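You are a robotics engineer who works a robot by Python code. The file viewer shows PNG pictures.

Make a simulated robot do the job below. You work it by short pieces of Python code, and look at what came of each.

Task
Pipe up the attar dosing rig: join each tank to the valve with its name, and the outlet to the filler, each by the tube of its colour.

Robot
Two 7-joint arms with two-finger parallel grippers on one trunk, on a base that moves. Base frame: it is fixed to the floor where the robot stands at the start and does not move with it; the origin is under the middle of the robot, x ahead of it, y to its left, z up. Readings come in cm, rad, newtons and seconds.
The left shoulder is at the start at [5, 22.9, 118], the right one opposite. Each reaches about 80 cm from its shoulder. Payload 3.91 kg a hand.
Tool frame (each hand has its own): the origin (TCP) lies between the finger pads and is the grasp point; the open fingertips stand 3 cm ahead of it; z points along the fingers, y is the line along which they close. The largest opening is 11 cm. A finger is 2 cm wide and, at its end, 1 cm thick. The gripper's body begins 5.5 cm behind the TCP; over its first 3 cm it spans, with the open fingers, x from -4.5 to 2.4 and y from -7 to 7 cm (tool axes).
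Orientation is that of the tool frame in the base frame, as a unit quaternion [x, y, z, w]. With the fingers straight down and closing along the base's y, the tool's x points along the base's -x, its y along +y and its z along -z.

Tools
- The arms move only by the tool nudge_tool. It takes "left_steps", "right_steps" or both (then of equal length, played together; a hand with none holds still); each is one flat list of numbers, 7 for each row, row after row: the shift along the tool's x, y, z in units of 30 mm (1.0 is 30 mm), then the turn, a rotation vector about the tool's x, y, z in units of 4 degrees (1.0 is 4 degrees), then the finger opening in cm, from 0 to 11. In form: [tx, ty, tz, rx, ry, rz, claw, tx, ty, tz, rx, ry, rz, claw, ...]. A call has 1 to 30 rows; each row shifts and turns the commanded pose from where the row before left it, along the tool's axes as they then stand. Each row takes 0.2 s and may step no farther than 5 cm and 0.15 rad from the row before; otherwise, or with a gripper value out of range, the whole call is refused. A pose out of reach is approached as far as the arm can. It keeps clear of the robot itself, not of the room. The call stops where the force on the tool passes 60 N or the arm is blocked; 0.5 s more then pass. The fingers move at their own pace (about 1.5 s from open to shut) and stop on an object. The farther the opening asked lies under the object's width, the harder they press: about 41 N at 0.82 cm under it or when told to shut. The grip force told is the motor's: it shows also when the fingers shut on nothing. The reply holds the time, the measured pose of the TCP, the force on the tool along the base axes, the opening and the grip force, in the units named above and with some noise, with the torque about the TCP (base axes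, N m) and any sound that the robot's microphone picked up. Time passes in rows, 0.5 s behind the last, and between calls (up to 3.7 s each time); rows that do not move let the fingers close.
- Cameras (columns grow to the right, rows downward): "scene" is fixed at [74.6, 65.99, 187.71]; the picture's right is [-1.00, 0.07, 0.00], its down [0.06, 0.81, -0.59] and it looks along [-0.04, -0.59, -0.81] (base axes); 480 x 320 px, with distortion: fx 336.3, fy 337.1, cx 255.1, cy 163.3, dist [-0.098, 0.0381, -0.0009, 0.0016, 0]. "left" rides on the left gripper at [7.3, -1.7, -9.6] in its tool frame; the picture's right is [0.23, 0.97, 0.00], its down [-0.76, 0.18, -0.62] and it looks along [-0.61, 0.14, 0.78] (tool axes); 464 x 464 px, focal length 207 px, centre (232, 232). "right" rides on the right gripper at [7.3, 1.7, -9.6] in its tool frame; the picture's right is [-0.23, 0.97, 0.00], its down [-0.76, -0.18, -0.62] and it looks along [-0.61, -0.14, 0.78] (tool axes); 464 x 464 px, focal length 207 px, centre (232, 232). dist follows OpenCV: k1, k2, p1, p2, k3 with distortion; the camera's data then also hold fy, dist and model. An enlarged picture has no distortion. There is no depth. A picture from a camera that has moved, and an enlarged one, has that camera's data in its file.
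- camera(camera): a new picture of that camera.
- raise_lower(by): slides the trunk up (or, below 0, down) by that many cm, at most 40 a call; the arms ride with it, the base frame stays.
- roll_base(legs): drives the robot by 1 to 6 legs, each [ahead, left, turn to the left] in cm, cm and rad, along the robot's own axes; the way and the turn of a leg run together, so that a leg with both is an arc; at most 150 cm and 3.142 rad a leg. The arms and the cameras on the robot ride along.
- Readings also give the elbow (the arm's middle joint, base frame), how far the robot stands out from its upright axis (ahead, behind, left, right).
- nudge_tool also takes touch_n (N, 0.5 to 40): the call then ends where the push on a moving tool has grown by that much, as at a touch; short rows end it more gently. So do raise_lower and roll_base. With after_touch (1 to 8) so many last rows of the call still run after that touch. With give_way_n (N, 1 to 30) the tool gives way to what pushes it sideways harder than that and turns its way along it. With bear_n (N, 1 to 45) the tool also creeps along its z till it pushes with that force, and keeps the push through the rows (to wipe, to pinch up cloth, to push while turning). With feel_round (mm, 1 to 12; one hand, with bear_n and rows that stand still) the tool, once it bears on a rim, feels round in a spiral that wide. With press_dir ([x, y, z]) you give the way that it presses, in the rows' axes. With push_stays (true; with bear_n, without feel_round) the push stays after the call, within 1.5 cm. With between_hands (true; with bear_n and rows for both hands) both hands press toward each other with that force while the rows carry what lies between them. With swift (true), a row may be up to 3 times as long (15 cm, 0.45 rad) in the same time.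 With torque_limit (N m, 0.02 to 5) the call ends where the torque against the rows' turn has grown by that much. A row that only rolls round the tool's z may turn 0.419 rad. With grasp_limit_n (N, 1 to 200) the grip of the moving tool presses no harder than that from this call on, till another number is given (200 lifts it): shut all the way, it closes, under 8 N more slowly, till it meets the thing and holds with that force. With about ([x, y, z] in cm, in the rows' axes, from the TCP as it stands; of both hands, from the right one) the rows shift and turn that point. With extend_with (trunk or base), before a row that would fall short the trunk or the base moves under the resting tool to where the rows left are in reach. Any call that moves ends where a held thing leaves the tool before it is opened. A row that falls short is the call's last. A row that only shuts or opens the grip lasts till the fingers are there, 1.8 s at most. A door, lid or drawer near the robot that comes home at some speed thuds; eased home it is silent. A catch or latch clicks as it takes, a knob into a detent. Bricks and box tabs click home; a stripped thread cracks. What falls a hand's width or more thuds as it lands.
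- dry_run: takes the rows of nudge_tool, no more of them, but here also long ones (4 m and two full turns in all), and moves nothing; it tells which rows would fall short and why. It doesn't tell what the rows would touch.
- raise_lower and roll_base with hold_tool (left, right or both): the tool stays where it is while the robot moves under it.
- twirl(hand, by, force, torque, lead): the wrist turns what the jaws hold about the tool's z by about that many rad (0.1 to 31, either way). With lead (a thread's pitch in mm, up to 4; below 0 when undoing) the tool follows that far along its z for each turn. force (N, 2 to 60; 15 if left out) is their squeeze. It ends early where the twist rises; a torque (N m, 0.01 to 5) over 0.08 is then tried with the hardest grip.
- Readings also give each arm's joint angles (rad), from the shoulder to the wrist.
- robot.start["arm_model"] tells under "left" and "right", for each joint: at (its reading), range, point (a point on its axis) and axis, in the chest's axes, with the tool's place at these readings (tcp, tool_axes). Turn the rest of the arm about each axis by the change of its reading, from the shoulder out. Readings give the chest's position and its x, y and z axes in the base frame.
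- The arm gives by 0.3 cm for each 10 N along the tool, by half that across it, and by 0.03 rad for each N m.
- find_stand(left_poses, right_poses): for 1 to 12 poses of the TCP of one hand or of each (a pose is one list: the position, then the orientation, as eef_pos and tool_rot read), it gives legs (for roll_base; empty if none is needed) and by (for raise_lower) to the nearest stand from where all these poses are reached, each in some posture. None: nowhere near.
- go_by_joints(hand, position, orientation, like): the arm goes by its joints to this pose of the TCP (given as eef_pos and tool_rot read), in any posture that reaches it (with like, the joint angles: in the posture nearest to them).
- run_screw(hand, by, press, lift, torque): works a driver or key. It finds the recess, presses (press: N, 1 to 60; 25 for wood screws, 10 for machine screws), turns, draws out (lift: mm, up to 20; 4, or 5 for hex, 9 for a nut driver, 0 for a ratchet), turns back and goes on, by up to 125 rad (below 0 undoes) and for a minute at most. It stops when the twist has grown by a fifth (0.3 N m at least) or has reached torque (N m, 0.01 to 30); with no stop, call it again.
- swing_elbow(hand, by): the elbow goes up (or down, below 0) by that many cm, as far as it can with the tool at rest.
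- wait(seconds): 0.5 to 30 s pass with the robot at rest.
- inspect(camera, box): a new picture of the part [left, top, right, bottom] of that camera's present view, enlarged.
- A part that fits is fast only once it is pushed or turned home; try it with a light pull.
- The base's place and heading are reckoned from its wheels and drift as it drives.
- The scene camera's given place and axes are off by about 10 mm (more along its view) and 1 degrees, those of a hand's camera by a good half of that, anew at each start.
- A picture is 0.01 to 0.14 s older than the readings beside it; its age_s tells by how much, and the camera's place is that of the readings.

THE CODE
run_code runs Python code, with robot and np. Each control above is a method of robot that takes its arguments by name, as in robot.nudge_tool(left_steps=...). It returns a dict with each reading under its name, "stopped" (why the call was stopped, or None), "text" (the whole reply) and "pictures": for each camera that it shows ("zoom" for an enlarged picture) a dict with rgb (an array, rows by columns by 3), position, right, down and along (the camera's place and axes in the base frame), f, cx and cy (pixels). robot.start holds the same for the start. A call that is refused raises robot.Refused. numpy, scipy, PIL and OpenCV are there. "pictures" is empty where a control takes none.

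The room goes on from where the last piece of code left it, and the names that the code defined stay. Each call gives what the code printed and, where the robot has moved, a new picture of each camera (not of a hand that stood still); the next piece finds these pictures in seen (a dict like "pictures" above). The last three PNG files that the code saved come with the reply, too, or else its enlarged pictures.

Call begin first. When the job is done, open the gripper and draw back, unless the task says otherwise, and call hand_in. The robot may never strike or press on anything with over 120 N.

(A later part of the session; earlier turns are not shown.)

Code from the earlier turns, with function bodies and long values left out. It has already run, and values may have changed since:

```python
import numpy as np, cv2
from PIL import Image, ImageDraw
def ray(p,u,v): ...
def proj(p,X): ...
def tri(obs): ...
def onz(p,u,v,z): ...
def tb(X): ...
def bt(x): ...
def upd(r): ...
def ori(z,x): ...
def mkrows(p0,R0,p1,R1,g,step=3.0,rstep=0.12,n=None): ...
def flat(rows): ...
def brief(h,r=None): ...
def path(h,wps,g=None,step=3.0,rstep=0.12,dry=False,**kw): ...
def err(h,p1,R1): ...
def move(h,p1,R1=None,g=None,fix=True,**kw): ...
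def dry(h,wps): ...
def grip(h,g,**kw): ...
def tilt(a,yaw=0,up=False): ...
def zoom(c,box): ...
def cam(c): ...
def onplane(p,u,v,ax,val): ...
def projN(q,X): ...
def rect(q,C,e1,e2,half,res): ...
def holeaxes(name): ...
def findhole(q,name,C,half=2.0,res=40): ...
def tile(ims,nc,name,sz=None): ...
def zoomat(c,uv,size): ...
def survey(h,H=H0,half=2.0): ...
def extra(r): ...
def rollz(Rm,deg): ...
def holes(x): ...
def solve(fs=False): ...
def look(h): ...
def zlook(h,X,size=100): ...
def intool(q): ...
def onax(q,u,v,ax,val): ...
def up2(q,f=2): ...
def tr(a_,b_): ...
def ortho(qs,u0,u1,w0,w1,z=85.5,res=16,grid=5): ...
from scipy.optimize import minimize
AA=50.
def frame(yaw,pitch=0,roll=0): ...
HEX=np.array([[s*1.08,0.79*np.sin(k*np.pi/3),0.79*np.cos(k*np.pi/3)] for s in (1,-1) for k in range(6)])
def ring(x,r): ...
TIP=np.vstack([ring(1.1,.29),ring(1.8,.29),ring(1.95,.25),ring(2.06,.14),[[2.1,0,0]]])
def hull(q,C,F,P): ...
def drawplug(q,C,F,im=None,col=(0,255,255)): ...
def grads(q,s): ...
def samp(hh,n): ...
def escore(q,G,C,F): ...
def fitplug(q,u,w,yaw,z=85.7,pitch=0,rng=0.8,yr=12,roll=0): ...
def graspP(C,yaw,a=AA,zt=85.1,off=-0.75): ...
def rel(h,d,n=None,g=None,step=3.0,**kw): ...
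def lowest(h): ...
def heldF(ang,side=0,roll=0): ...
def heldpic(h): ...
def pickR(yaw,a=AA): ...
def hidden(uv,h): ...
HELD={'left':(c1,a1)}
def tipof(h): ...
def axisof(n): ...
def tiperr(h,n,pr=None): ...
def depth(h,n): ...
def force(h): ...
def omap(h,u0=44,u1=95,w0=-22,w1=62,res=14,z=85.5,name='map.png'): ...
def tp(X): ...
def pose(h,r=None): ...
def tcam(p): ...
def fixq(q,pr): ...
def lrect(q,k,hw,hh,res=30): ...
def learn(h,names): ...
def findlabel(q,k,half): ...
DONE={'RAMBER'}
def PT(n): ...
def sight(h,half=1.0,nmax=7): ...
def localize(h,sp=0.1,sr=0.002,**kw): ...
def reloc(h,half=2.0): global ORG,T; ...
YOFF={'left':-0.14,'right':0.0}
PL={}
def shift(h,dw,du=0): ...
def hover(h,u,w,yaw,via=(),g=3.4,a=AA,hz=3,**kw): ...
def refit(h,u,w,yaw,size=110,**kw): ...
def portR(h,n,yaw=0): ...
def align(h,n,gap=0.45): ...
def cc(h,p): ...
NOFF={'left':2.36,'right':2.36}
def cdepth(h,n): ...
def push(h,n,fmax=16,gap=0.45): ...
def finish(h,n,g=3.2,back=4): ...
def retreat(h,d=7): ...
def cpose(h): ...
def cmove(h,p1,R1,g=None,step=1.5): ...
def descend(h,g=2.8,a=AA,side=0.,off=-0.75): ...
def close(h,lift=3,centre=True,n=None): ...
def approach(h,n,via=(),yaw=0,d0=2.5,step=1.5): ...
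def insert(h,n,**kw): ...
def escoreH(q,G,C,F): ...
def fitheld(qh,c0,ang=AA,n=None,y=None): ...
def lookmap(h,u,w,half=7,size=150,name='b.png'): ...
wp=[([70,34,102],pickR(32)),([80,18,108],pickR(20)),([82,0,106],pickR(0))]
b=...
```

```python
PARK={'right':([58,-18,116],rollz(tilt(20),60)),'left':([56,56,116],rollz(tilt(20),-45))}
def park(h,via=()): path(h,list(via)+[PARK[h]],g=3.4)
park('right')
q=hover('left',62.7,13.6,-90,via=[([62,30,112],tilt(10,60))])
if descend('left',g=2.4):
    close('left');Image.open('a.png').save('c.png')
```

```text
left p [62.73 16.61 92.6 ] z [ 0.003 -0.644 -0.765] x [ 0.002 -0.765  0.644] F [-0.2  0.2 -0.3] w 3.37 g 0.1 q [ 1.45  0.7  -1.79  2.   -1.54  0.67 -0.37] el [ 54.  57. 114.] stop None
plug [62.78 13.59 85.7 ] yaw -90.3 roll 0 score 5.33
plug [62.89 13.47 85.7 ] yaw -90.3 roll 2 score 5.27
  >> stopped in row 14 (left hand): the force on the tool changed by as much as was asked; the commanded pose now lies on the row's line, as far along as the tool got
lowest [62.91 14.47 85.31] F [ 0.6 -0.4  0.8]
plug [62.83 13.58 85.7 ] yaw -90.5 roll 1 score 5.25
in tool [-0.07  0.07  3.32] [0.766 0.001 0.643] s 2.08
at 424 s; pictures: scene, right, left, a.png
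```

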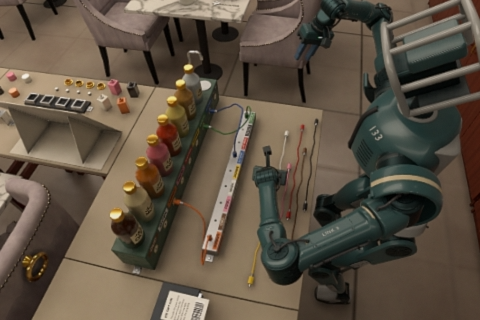

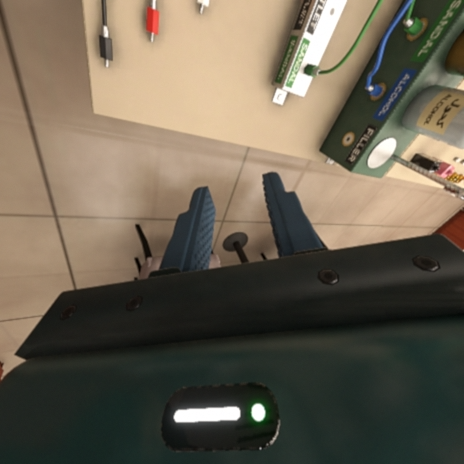

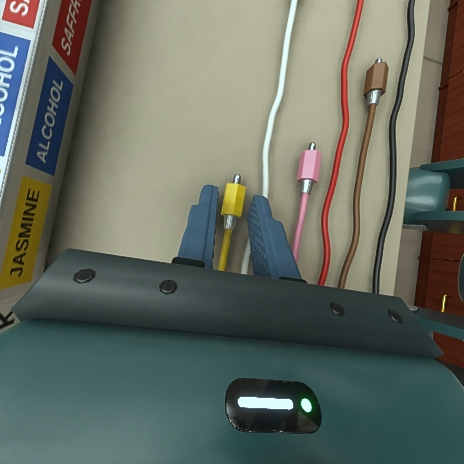

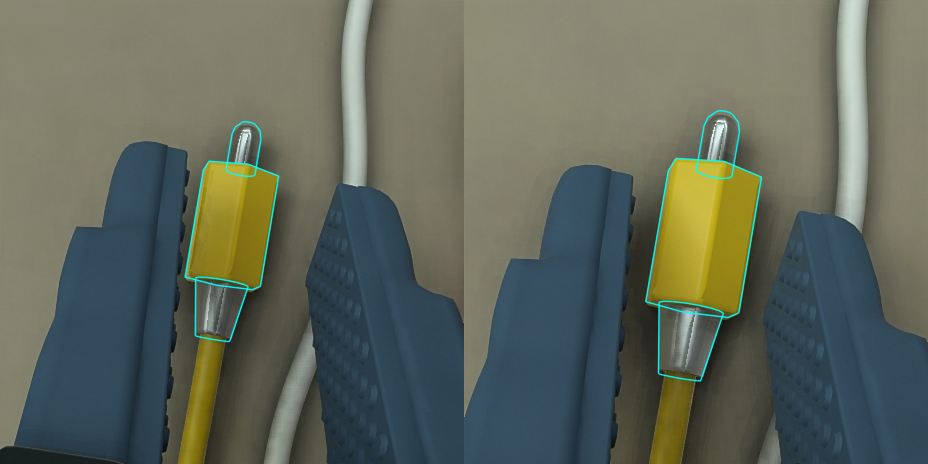

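```python
def redown(h,d=(0,0,0),g=None,up=0.6,a=AA):
    C,yaw=PL[h]
    rel(h,[0,0,up]);
    if g: grip(h,g)
    rel(h,d)
    r=rel(h,[0,0,-up-0.9],n=12,touch_n=3)
    q=zlook(h,C,100);p,Rm=q['tool'];low=p+3.05*Rm[:,2]-Rm[:,0];print('lowest',low.round(2),'F',force(h).round(1))
    C,yaw,roll,im=fitplug(q,C[0],C[1],yaw,rng=.48,yr=12);PL[h]=(C,yaw)
    ct=Rm.T@(C-p);ax=Rm.T@frame(yaw)[:,0];print('in tool',ct.round(2),ax.round(3),'s %.2f'%(ct@heldF(a)[:,0]))
    Image.fromarray(im).save('a.png');PL[h+'ct']=ct;PL[h+'im']=im;PL[h+'a']=np.degrees(np.arctan2(ax[0],ax[2]))
    return low[2]<85.17 and abs(ax[1])<0.2 and abs(ct[1]-YOFF[h])<0.4 and abs(ct@heldF(a)[:,0]-1.95)<0.3
if redown('left',[0.1,-0.15,0],g=2.0):
    close('left')
```

```text
>> stopped in row 10 (left hand): the force on the tool changed by as much as was asked; the commanded pose now lies on the row's line, as far along as the tool got
lowest [62.98 14.2  85.01] F [-0.1 -1.9  0.4]
plug [62.83 13.6  85.7 ] yaw -90.3 roll 2 score 5.15
in tool [-0.1   0.14  2.91] [ 0.767 -0.002  0.642] s 1.79
left p [62.73 15.47 91.03] z [-0.004 -0.644 -0.765] x [-0.004 -0.765  0.644] F [ 0.7 -0.1  0.2] w 1.46 g 40.9 q [ 1.4   0.65 -1.79  1.95 -1.58  0.66 -0.36] el [ 55.  55. 113.] stop None
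held [-0.08  0.05  3.01] s 1.87 n 2.36 ang 50.0 score 3.95
at 430 s; pictures: scene, left, a.png
```

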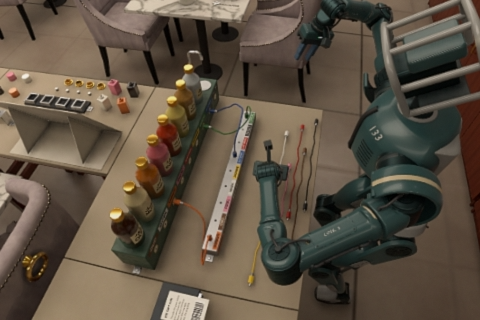

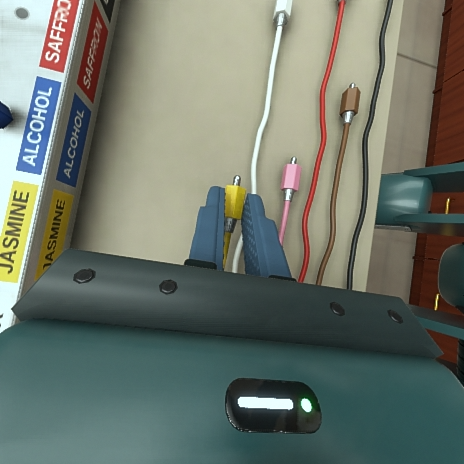

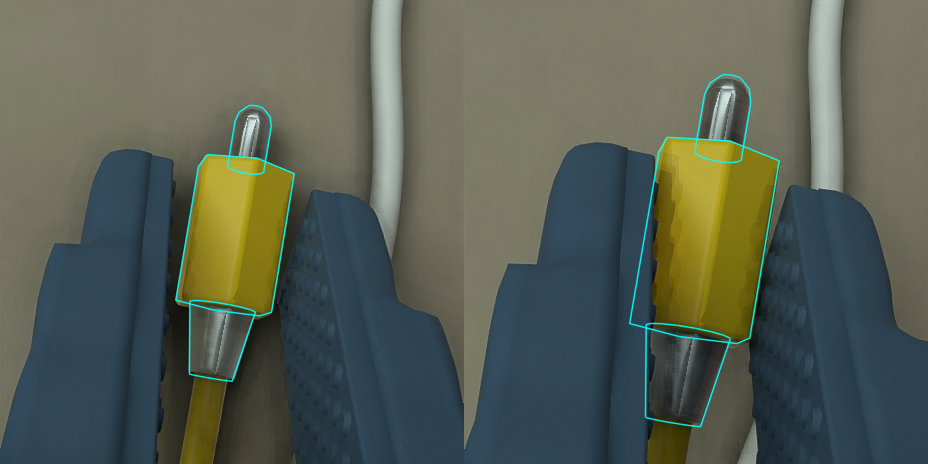

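```python
if approach('left','VJASMINE',via=[([65,16,97],pickR(-90)),([67,17,101],rollz(tilt(30,-40),-70))]):
    Image.open('a.png').save('c.png')
    if insert('left','VJASMINE'):
        retreat('left')
        path('left',[([60,22,112],tilt(25)),([65,32,118],tilt(-10))],g=11);brief('left')
        omap('left',res=12)
```

```text
left p [74.9  17.6  95.49] z [ 0.766  0.    -0.643] x [-0.643  0.003 -0.766] F [-0.4 -0.2 -0.6] w 1.46 g 41.3 q [ 1.82  0.19 -2.17  1.89 -2.44  1.23 -1.08] el [ 59.  43. 124.] stop None
held [-0.07  0.04  3.02] s 1.88 n 2.36 ang 50.0 score 4.81
loc LVJAS LVALC VJASM LVMUS VMUSK VSAFF VROSE [-0.08  0.05 -0.06] [-0.001  0.    -0.003] maxres 0.9
tip-hole [-0.17 -0.23  2.5 ] along -2.50 axis [-0.    -0.001 -1.   ]
loc LVJAS VJASM LVMUS VMUSK VSAFF VROSE LRJAS [-0.17  0.02  0.05] [-0.003  0.    -0.001] maxres 0.5
tip-hole [ 0.18 -0.01  0.42] along -0.42 axis [-0.002 -0.001 -1.   ]
  >> heard: snap
push -0.01/-0/0 0.16/-0/1 0.31/1/1 0.42/2/1 0.34/4/1 0.42/6/1 0.46/8/1 0.68/9/1 0.64/11/2 0.80/9/1 0.99/10/2 0.96/11/2 1.10/16/2 1.02/18/3 snap True F [-1.8  1.8 18.2]
pull 1.11/-4 1.12/-3 0.98/-1 1.06/2 1.12/5
left p [ 64.77  31.76 118.07] z [-0.169  0.002 -0.986] x [-0.986 -0.006  0.169] F [ 1.1 -0.2  0.1] w 10.97 g 0.2 q [ 2.09  0.66 -1.66  1.68 -0.99  1.84 -2.07] el [ 51.  56. 130.] stop None
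at 459 s; pictures: scene, left, c.png, a.png, map.png
```

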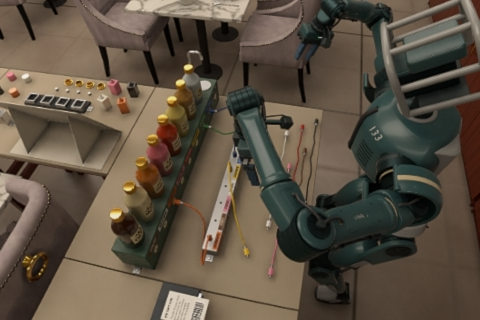

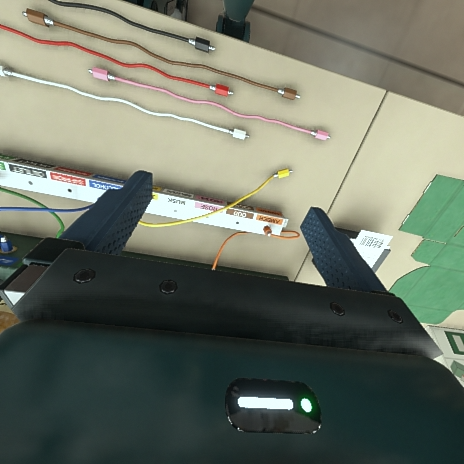

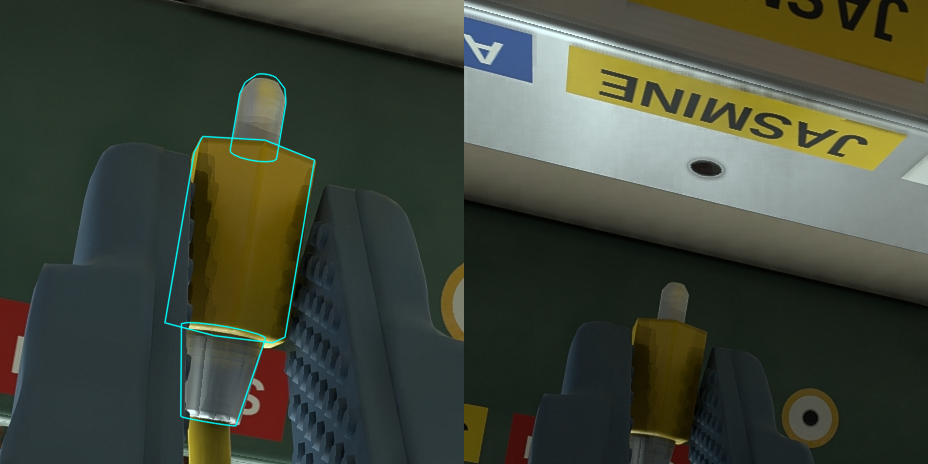

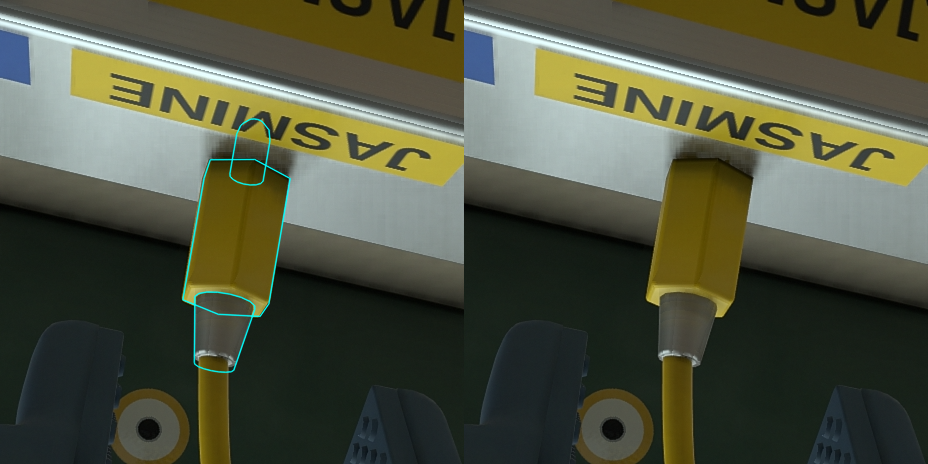

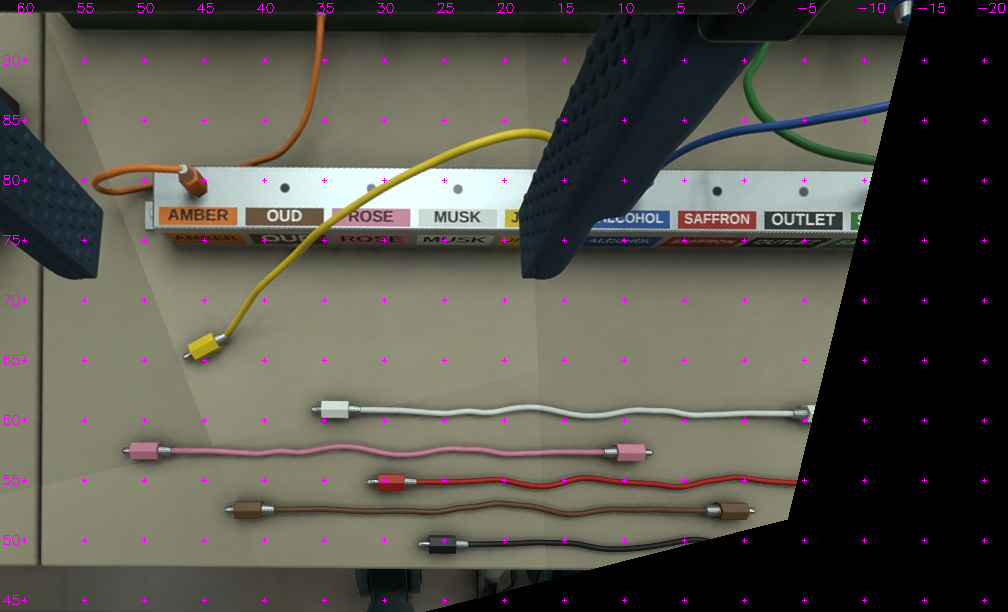

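```python
def sK(a): return -np.sin(np.radians(a))+3.05*np.cos(np.radians(a))
def nK(a): return np.cos(np.radians(a))+3.05*np.sin(np.radians(a))
def offA(a): return 0.78-2*np.sin(np.radians(a))
def check(h,a,size=100):
    C,yaw=PL[h]
    q=zlook(h,C,size);p,Rm=q['tool'];low=p+3.05*Rm[:,2]-Rm[:,0];print('lowest',low.round(2),'F',force(h).round(1))
    C,yaw,roll,im=fitplug(q,C[0],C[1],yaw,rng=.64,yr=18);PL[h]=(C,yaw)
    ct=Rm.T@(C-p);ax=Rm.T@frame(yaw)[:,0];ds=ct@heldF(a)[:,0]-(sK(a)-offA(a));print('in tool',ct.round(2),ax.round(3),'ds %.2f'%ds)
    PL[h+'ct']=ct;PL[h+'im']=im;PL[h+'a']=np.degrees(np.arctan2(ax[0],ax[2]));PL[h+'ds']=ds;PL[h+'low']=low[2]
    return (low[2]<85.17 and abs(ax[1])<0.25 and abs(ct[1]-YOFF[h])<0.45 and -0.2<ds<0.3),im
def descend(h,g=2.8,a=AA,side=0.):
    off=offA(a)
    C,yaw=PL[h];p,Rm=graspP(C,yaw,a,off=off);p=p-Rm[:,1]*(YOFF[h]+side)
    cmove(h,p+[0,0,2.2],Rm,g=g)
    q=zlook(h,C,110);C,yaw,roll,im0=fitplug(q,C[0],C[1],yaw,rng=.8,yr=18);PL[h]=(C,yaw)
    p,Rm=graspP(C,yaw,a,off=off);p=p-Rm[:,1]*(YOFF[h]+side)
    cmove(h,p+[0,0,1.8],Rm)
    r=rel(h,[0,0,-2.5],n=18,touch_n=3)
    ok,im=check(h,a);tile([im0,im],2,'a.png');NOFF[h]=nK(a)-0.62
    return ok
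def redown(h,d=(0,0,0),g=None,up=0.6,a=AA):
    rel(h,[0,0,up])
    if g: grip(h,g)
    rel(h,d);rel(h,[0,0,-up-0.9],n=12,touch_n=3)
    ok,im=check(h,a);Image.fromarray(im).save('a.png');return ok
move('left',[62,30,112],tilt(22),fix=False)
shift('left',8);reloc('left')
PARK['left']=([54,68,118],rollz(tilt(20),-45));PARK['right']=([58,-12,116],rollz(tilt(20),60))
park('left')
q=hover('right',66,45,117,a=55,via=[([60,20,116],rollz(tilt(10),90)),([66,40,110],pickR(117,70))])
```

```text
None
loc LVOUD LVROS LVAMB VOUD VROSE LVMUS VMUSK LVJAS LVALC LRMUS LRROS RMUSK [-0.08 -0.03  0.04] [-0.001 -0.     0.001] maxres 0.4
chest now [ 24.1  23.4 117.7]
right p [67.22 42.5  92.76] z [-0.259  0.515 -0.817] x [-0.371  0.728  0.577] F [ 0.6 -0.3  0.9] w 3.43 g 0.0 q [ 1.32 -0.11 -1.53  1.06 -1.32  1.13 -1.  ] el [ 59.   6. 111.] stop None
plug [65.86 44.84 85.7 ] yaw 117.7 roll -1 score 5.08
at 470 s; pictures: scene, right, left, a.png
```

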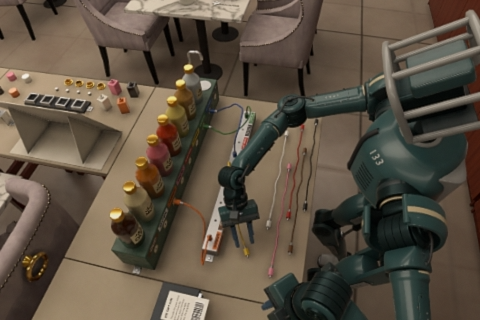

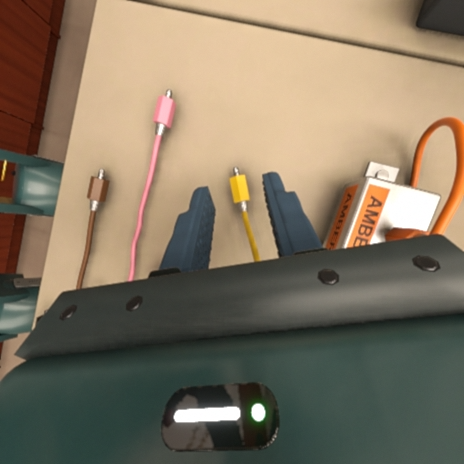

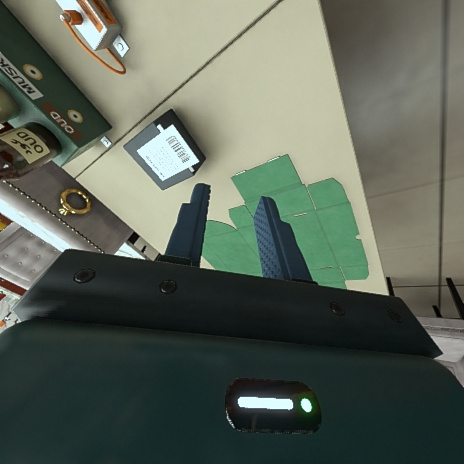

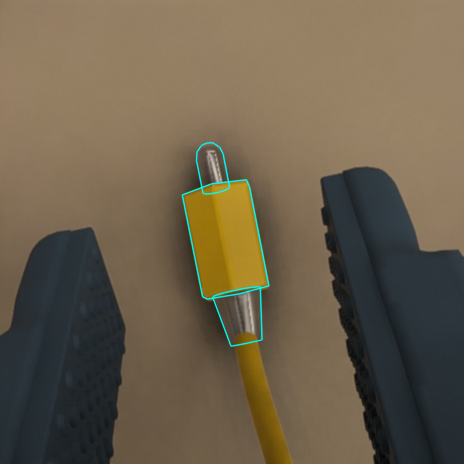

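```python
if descend('right',g=3.0,a=55):
    close('right');Image.open('a.png').save('c.png')
    ok=approach('right','RJASMINE',via=[([68,40,103],pickR(110,55)),([78,26,109],pickR(45,55)),([85,11,105],pickR(0,55))],d0=2.0)
    b=robot.inspect(camera='scene',box=[160,90,290,220]);Image.fromarray(b['pictures']['zoom']['rgb']).save('b.png')
```

```text
plug [66.04 44.78 85.7 ] yaw 117.7 roll -2 score 5.07
  >> stopped in row 17 (right hand): the force on the tool changed by as much as was asked; the commanded pose now lies on the row's line, as far along as the tool got
lowest [66.31 43.8  84.97] F [ 0.1 -0.4  0.3]
plug [65.68 45.04 85.7 ] yaw 117.1 roll -2 score 4.94
in tool [0.56 0.03 3.25] [0.819 0.014 0.573] ds 0.54
at 475 s; pictures: scene, right, a.png
```

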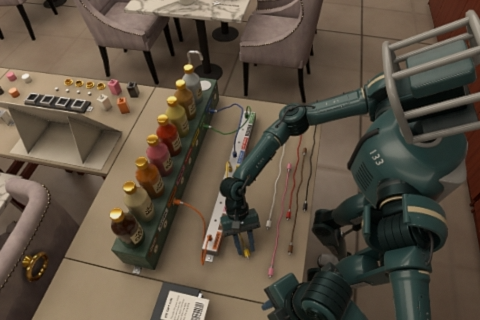

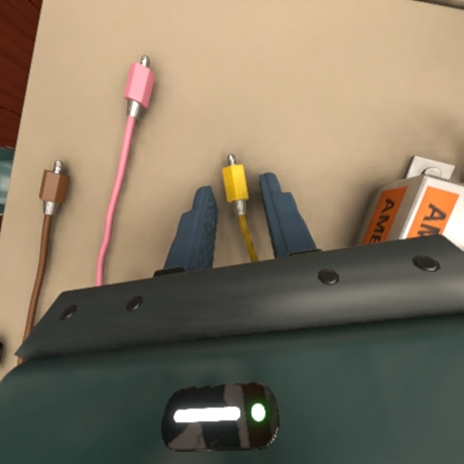

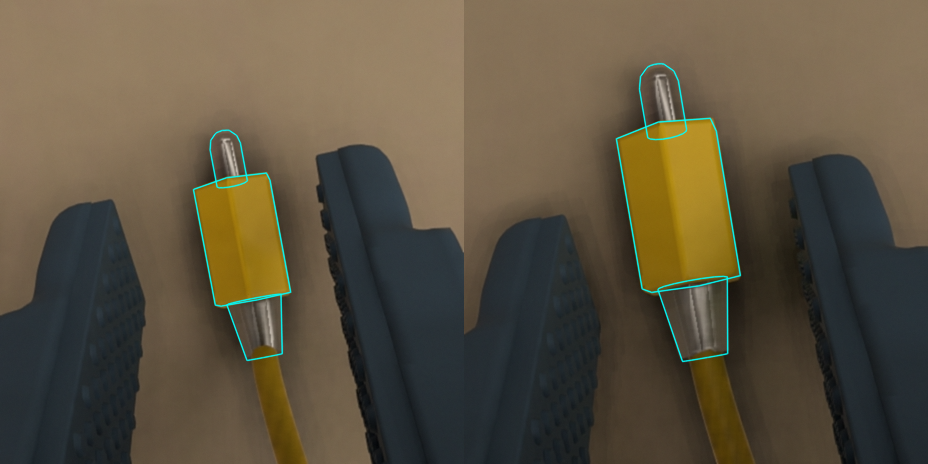

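```python
def follow(h,a):
    p,Rm=pose(h);A=Rm@heldF(a)[:,0];A[2]=0
    return redown(h,A*(PL[h+'ds']+0.05)+Rm[:,1]*(PL[h+'ct'][1]-YOFF[h]),up=0.25,a=a)
if follow('right',55):
    close('right');Image.open('a.png').save('c.png')
    ok=approach('right','RJASMINE',via=[([68,40,103],pickR(110,55)),([78,26,109],pickR(45,55)),([85,11,105],pickR(0,55))],d0=2.0)
    b=robot.inspect(camera='scene',box=[160,90,290,220]);Image.fromarray(b['pictures']['zoom']['rgb']).save('b.png')
```

```text
>> stopped in row 5 (right hand): the force on the tool changed by as much as was asked; the commanded pose now lies on the row's line, as far along as the tool got
lowest [66.21 44.53 85.02] F [-0.1 -0.4  0.4]
plug [65.79 45.21 85.7 ] yaw 117.1 roll -2 score 5.19
in tool [ 0.04 -0.05  2.95] [0.82  0.016 0.572] ds -0.06
right p [66.49 43.57 91.19] z [-0.267  0.508 -0.819] x [-0.387  0.722  0.573] F [-0.1  0.8 -0.7] w 1.45 g 41.0 q [ 1.29 -0.15 -1.54  1.02 -1.33  1.12 -1.03] el [ 58.   7. 110.] stop None
held [-0.03  0.03  2.97] s 1.68 n 2.45 ang 55.1 score 3.80
right p [86.41  9.62 93.62] z [ 0.575 -0.014 -0.818] x [ 0.818 -0.005  0.575] F [ 0.1 -0.3  0.3] w 1.45 g 41.1 q [ 1.54  0.51 -1.82  1.46 -2.16  1.02  1.21] el [ 57. -12. 117.] stop None
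held [-0.01  0.02  2.98] s 1.70 n 2.45 ang 55.1 score 4.11
loc LRJAS LRSAN RJASM LRSAF RSAFF RROSE [ 0.02  0.04 -0.06] [-0.002  0.    -0.001] maxres 0.5
tip-hole [-2.11  0.24  0.01] along -2.12 axis [ 1.    -0.011 -0.001]
at 491 s; pictures: scene, right, c.png, a.png, b.png
```

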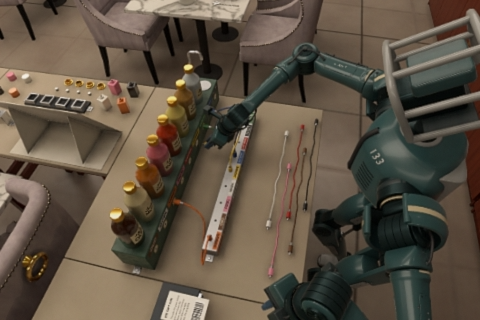

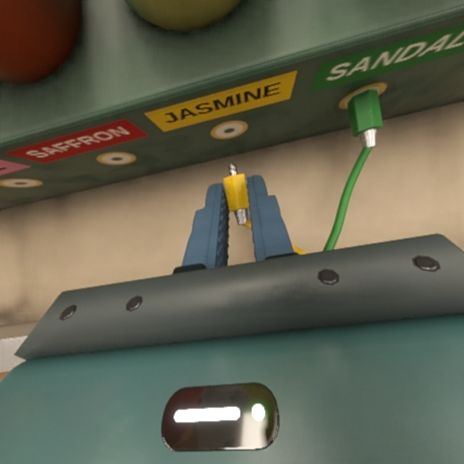

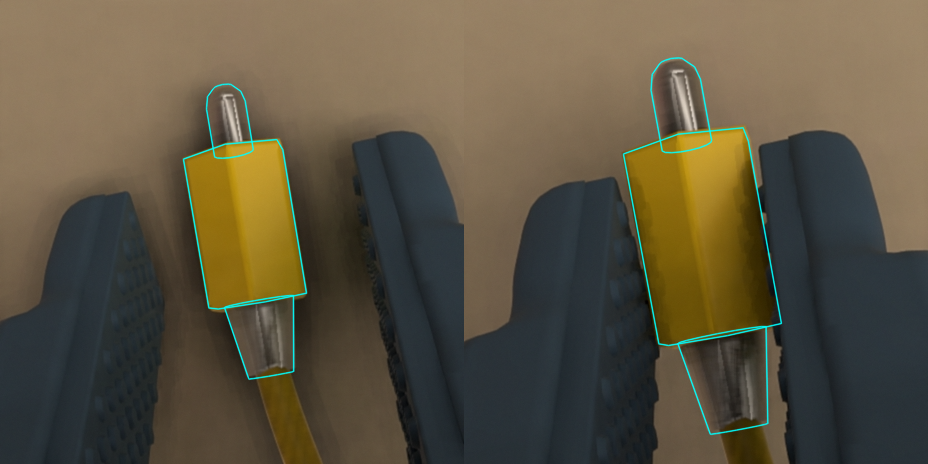

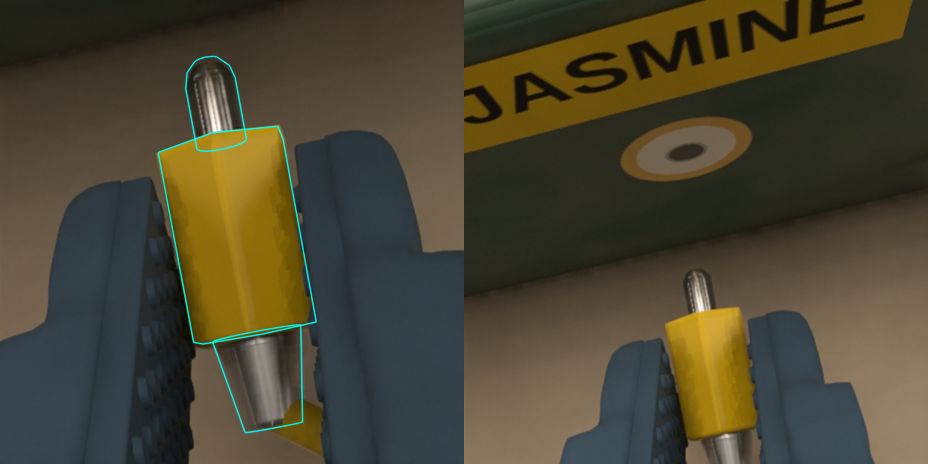

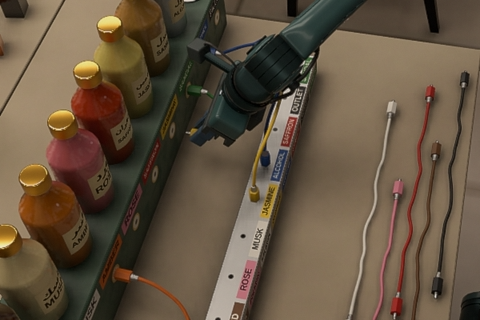

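```python
def scn(box=[150,80,330,290],name='b.png'):
    b=robot.inspect(camera='scene',box=box);Image.fromarray(b['pictures']['zoom']['rgb']).save(name)
if insert('right','RJASMINE'):
    rel('right',[-2,0,10],step=1.5)
    path('right',[([76,9,116],pickR(0,60)),([66,8,118],rollz(tilt(10),90)),([70,8,116],tilt(0))],g=11);brief('right')
    omap('right',res=14,w0=-24,w1=40)
    scn([170,70,290,190])
```

```text
loc LRJAS LRSAN RJASM LRSAF RSAFF RROSE [-0.11  0.23 -0.1 ] [-0.001  0.    -0.001] maxres 0.6
tip-hole [-0.56 -0.08  0.01] along -0.56 axis [ 1.   -0.01 -0.  ]
  >> heard: snap
push 0.11/-1/1 0.28/2/1 0.24/2/1 0.29/4/3 0.50/6/2 0.49/9/2 0.56/12/2 0.92/10/2 1.01/10/1 1.03/11/2 1.03/12/2 0.99/18/1 snap True F [-17.5  -0.6   0.5]
pull 1.13/-1 1.05/2 1.02/4
  >> heard: pop
right p [ 70.     8.12 115.94] z [ 0.    -0.002 -1.   ] x [-1.    -0.004 -0.   ] F [-0.4 -0.1  0.1] w 11.01 g 0.1 q [ 1.92  0.63 -1.51  1.63 -1.27  1.81 -2.1 ] el [ 54. -16. 127.] stop None
at 513 s; pictures: scene, right, a.png, map.png, b.png
```

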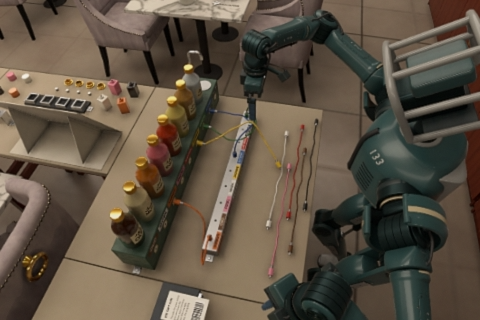

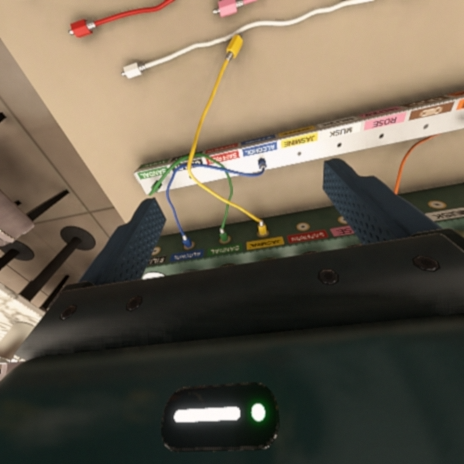

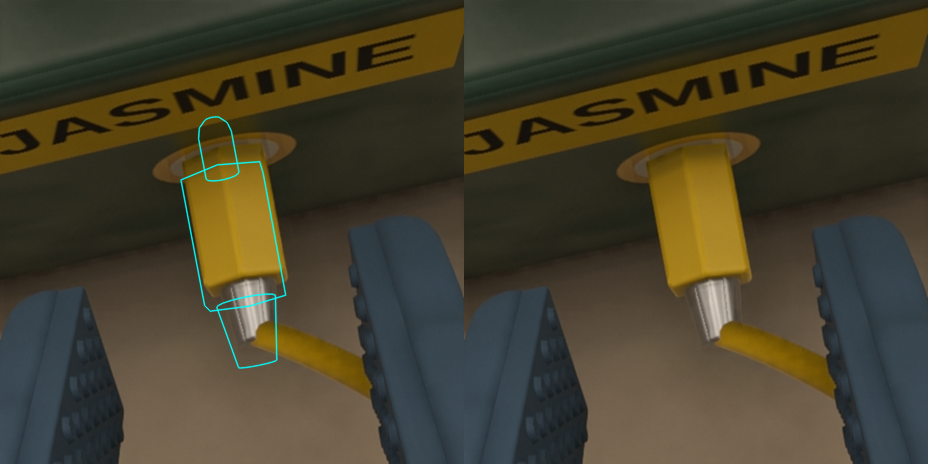

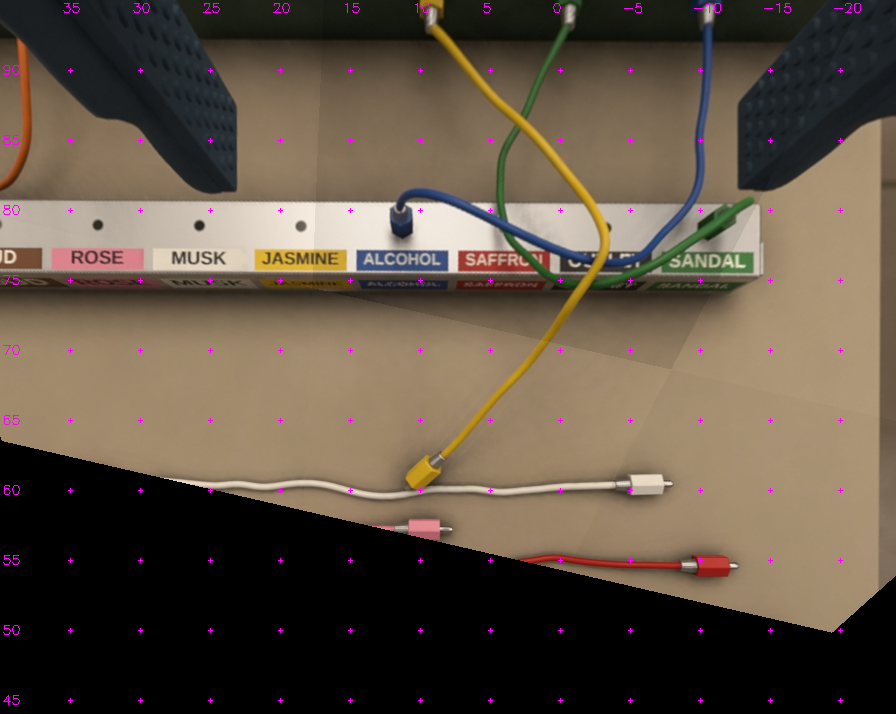

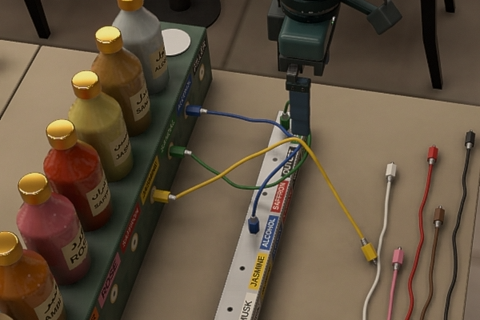

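```python
DONE.discard('VJASMINE')
q1=zlook('right',[61.2,9.8,86],78)
r=rel('right',[-6,-6,0],touch_n=4);print(r['stopped'])
q2=zlook('right',[61.2,9.8,86],78)
b=robot.inspect(camera='scene',box=[255,145,303,185])['pictures']['zoom']
tile([q1['rgb'],q2['rgb'],b['rgb']],3,'a.png')
```

```text
None
at 517 s; pictures: scene, right, a.png
```

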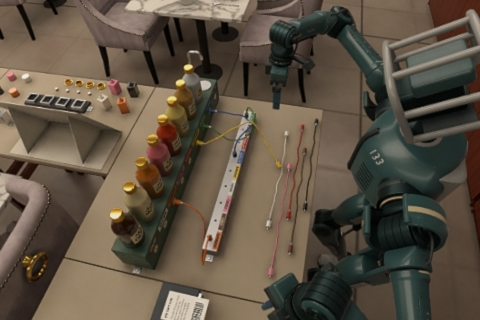

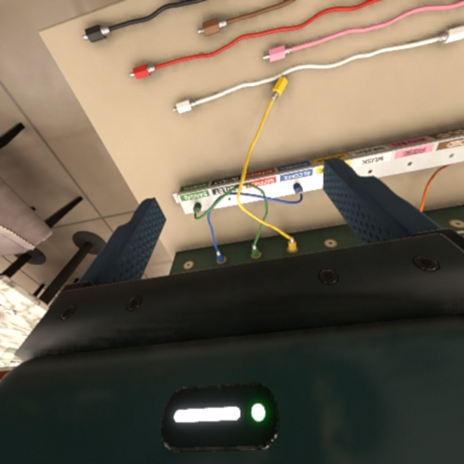

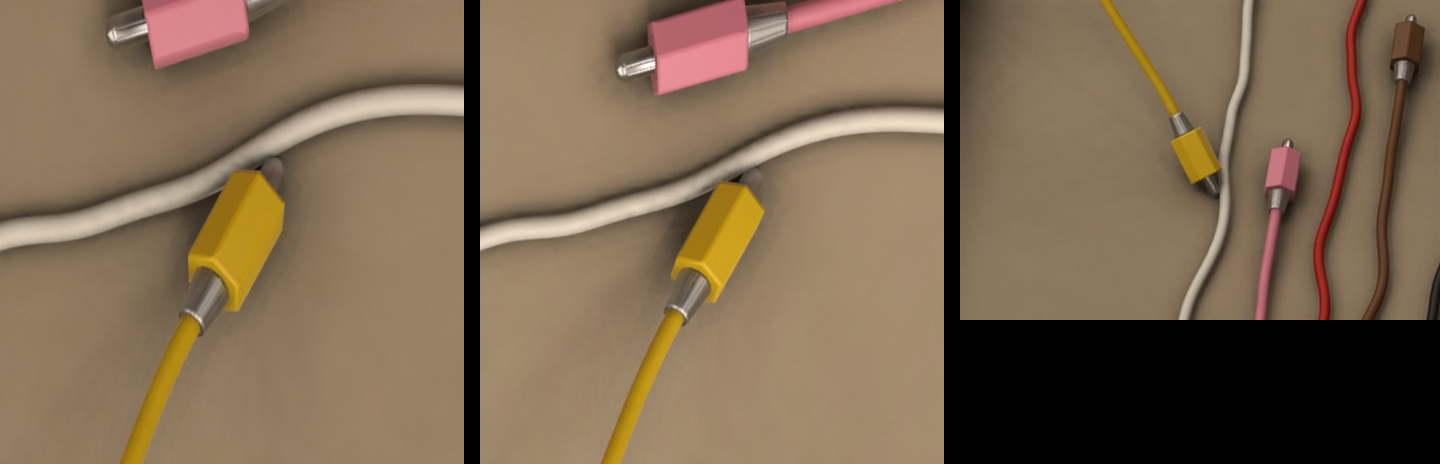

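```python
def fit3d(qs,C0,yaw,pitch,roll0=(0,15,30,45)):
    best=None;Gs=[[grads(q,s) for q in qs] for s in (6,2)]
    for r0 in roll0:
      for dp in (-10,0,10):
        x=np.r_[C0,yaw/60,(pitch+dp)/60,r0/100]
        for G in Gs:
            f=lambda x:-np.mean([escore(q,g,x[:3],frame(x[3]*60,x[4]*60,x[5]*100)) for q,g in zip(qs,G)])
            s=minimize(f,x,method='Nelder-Mead',options=dict(initial_simplex=np.vstack([x,x+np.eye(6)*.1]),xatol=.004,fatol=.002));x=s.x
        if best is None or s.fun<best.fun: best=s
    x=best.x;C=x[:3];y,p,r=x[3]*60,x[4]*60,(x[5]*100+30)%60-30
    print('plug3d',C.round(2),'yaw %.1f pitch %.1f roll %.1f score %.2f'%(y,p,r,-best.fun))
    return C,y,p,r,[drawplug(q,C,frame(y,p,r)) for q in qs]
move('right',[60,4,106],tilt(10,30),fix=False,g=5)
qa=zlook('right',[61.2,9.6,86.3],78)
move('right',[57,12,101],tilt(0,-42),fix=False);brief('right')
qb=zlook('right',[61.2,9.6,86.3],90)
C,y,p_,r_,ims=fit3d([qa,qb],np.array([61.2,9.7,86.3]),138,-30)
tile(ims,2,'a.png')
```

```text
right p [ 57.06  12.01 101.13] z [-0.003 -0.003 -1.   ] x [-0.738  0.675 -0.   ] F [-0.5 -0.7  0.2] w 4.96 g 0.2 q [ 1.7   0.7  -1.63  2.23 -1.48  1.53 -0.87] el [ 54. -18. 121.] stop None
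plug3d [61.21  9.8  86.52] yaw 133.2 pitch -25.4 roll -17.7 score 4.62
at 521 s; pictures: scene, right, a.png
```

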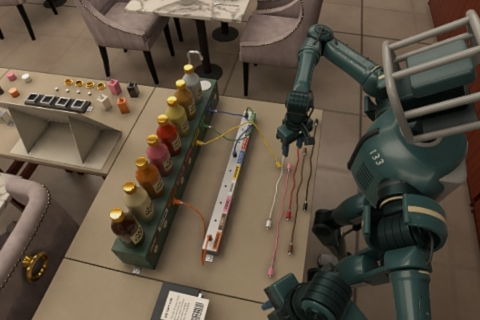

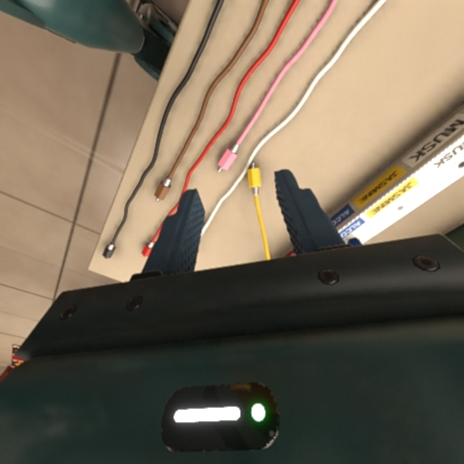

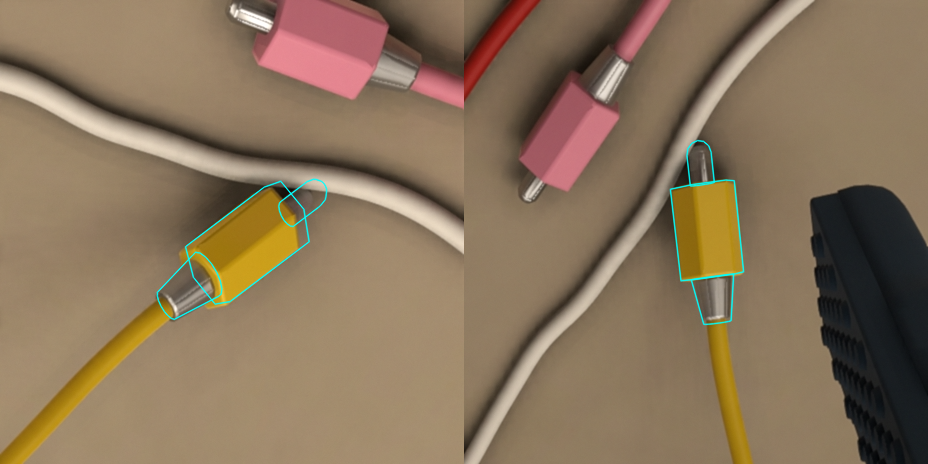

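```python
def zrest(pitch,roll):
    F=frame(0,pitch,roll);return 84.95-min((HEX@F.T)[:,2].min(),(TIP@F.T)[:,2].min())
def fitrest(qs,C0,yaw,pitch,dps=(-12,0,12)):
    best=None;Gs=[[grads(q,s) for q in qs] for s in (6,2)];n=len(qs)
    def un(x,i): return np.array([x[3+2*i],x[4+2*i],zrest(x[1]*60,x[2]*100)]),frame(x[0]*60,x[1]*60,x[2]*100)
    for r0 in (0,15,30,45):
      for dp in dps:
        x=np.r_[yaw/60,(pitch+dp)/60,r0/100,np.tile(C0[:2],n)]
        for G in Gs:
            f=lambda x:-np.mean([escore(q,g,*un(x,i)) for i,(q,g) in enumerate(zip(qs,G))])
            s=minimize(f,x,method='Nelder-Mead',options=dict(initial_simplex=np.vstack([x,x+np.eye(len(x))*.1]),xatol=.004,fatol=.002));x=s.x
        if best is None or s.fun<best.fun: best=s
    x=best.x;y,p,r=x[0]*60,x[1]*60,(x[2]*100+30)%60-30
    print('rest',[un(x,i)[0].round(2) for i in range(n)],'yaw %.1f pitch %.1f roll %.1f score %.2f'%(y,p,r,-best.fun))
    return un(x,n-1)[0],y,p,r,[drawplug(q,*un(x,i)) for i,q in enumerate(qs)]
C,y,p_,r_,ims=fitrest([qa,qb],np.array([61.25,9.75]),134,-33)
tile(ims,2,'a.png')
```

```text
rest [array([61.5 ,  9.82, 86.13]), array([61.36,  9.67, 86.13])] yaw 132.8 pitch -28.6 roll -16.2 score 5.03
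at 521 s; pictures: a.png
```

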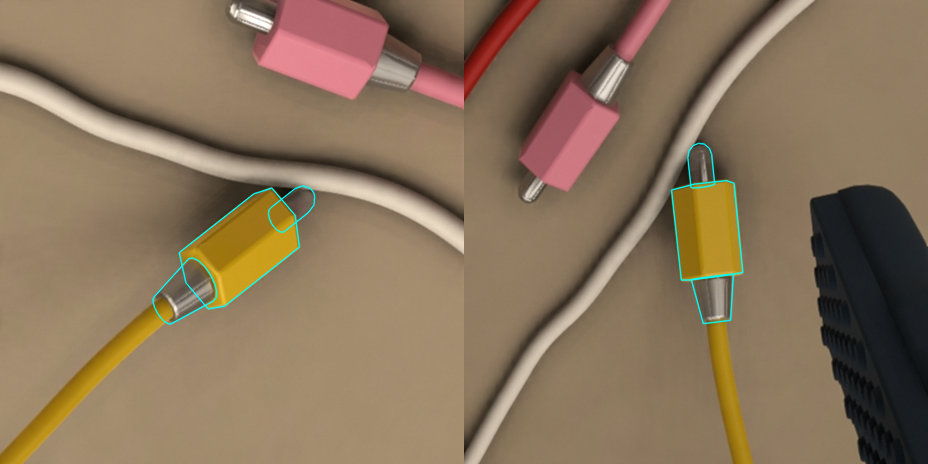

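```python
Rm=pickR(y,50-p_);ct=np.array([0.17,0.04,2.75])
p=C-Rm@ct
print(dry('right',[(p+[0,0,4],Rm),(p,Rm)]))
cmove('right',p+[0,0,4],Rm,g=3.0)
cmove('right',p+[0,0,1.5],Rm)
q=zlook('right',C,100);C,y,p_,r_,ims=fitrest([q],C,y,p_,dps=(0,))
p=C-Rm@ct
cmove('right',p,Rm,step=0.4);brief('right')
q=zlook('right',C,100);C2,y2,p2,r2,ims2=fitrest([q],C,y,p_,dps=(0,))
pp,RR=q['tool'];print(RR.T@(C2-pp),RR.T@frame(y2,p2)[:,0])
tile(ims+ims2,2,'a.png')
```

```text
every row is in reach
rest [array([61.31,  9.71, 86.02])] yaw 131.7 pitch -21.4 roll -23.6 score 4.36
right p [61.81  9.19 88.54] z [-0.131  0.146 -0.981] x [-0.669  0.717  0.196] F [ 0.6 -0.   2.5] w 2.95 g 0.5 q [ 1.41  0.79 -1.75  1.96 -1.6   1.26 -1.16] el [ 52. -20. 114.] stop None
rest [array([61.36,  9.77, 86.06])] yaw 131.7 pitch -24.9 roll -24.8 score 4.32
[0.101 0.196 2.717] [0.806 0.018 0.591]
at 525 s; pictures: scene, right, a.png
```

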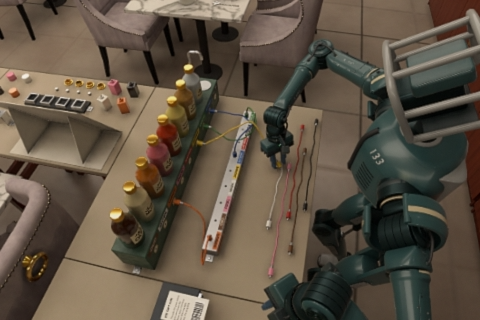

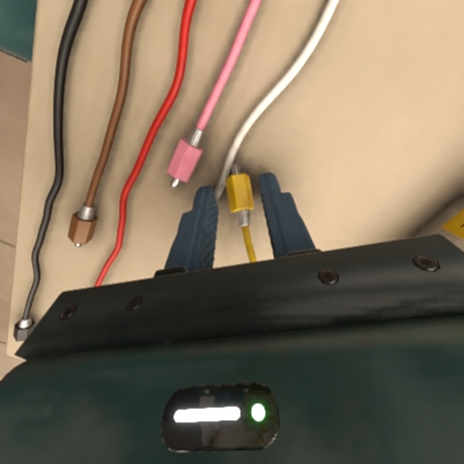

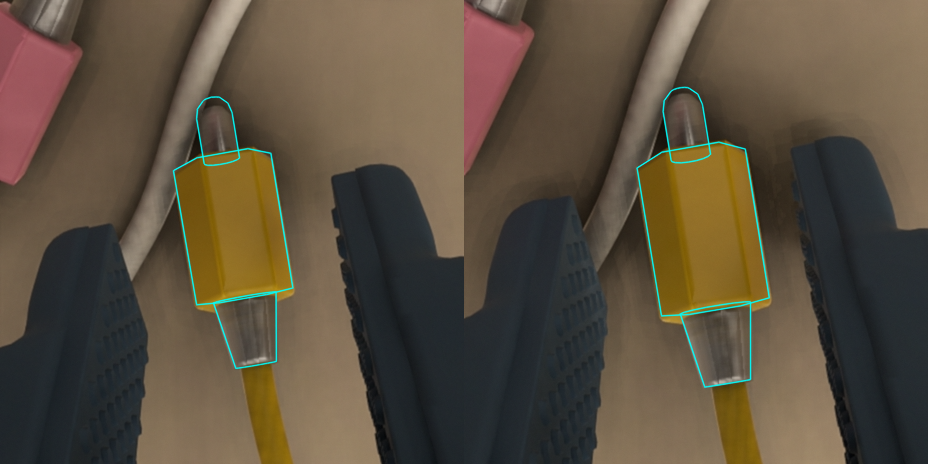

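```python
rel('right',Rm[:,1]*0.12+[0,0,0.22]);print(force('right'))
grip('right',0);rel('right',[0,0,4],step=1,touch_n=4);brief('right')
c,an,im=fitheld(heldpic('right'),np.array([0.1,0,2.9]),50,2.2);HELD['right']=(c,an)
wp=[([62,14,101],tilt(15,-30)),([66,20,102],tilt(50,0))]
print(dry('right',wp))
path('right',wp,step=1.2,rstep=0.06,touch_n=5);brief('right')
wl=[([60,52,112],tilt(40,-80,True)),([69,42,101],tilt(85,-90,True))]
d=dry('left',wl);print(d)
if 'every' in d: path('left',wl,g=8)
p,Rm=cpose('right');ql=zlook('left',p+Rm@c,78)
tile([im,drawplug(ql,p+Rm@c,Rm@heldF(an)),ql['rgb']],3,'a.png');scn()
```

```text
[ 0.163 -0.578  0.1  ]
right p [61.9   9.17 92.77] z [-0.136  0.146 -0.98 ] x [-0.663  0.721  0.2  ] F [ 0.1 -0.8  0. ] w 1.29 g 41.2 q [ 1.48  0.81 -1.69  2.   -1.52  1.34 -1.14] el [ 52. -20. 116.] stop None
held [0.09 0.02 2.95] s 1.96 n 2.20 ang 50.0 score 3.43
every row is in reach
right p [ 66.04  20.14 102.22] z [ 0.765  0.001 -0.644] x [-0.644  0.001 -0.765] F [-0.6 -0.2 -0.4] w 1.29 g 41.4 q [ 1.83  0.31 -1.93  2.25 -2.36  1.57 -1.08] el [ 58.  -7. 125.] stop None
every row is in reach
at 540 s; pictures: scene, right, left, a.png, b.png
```

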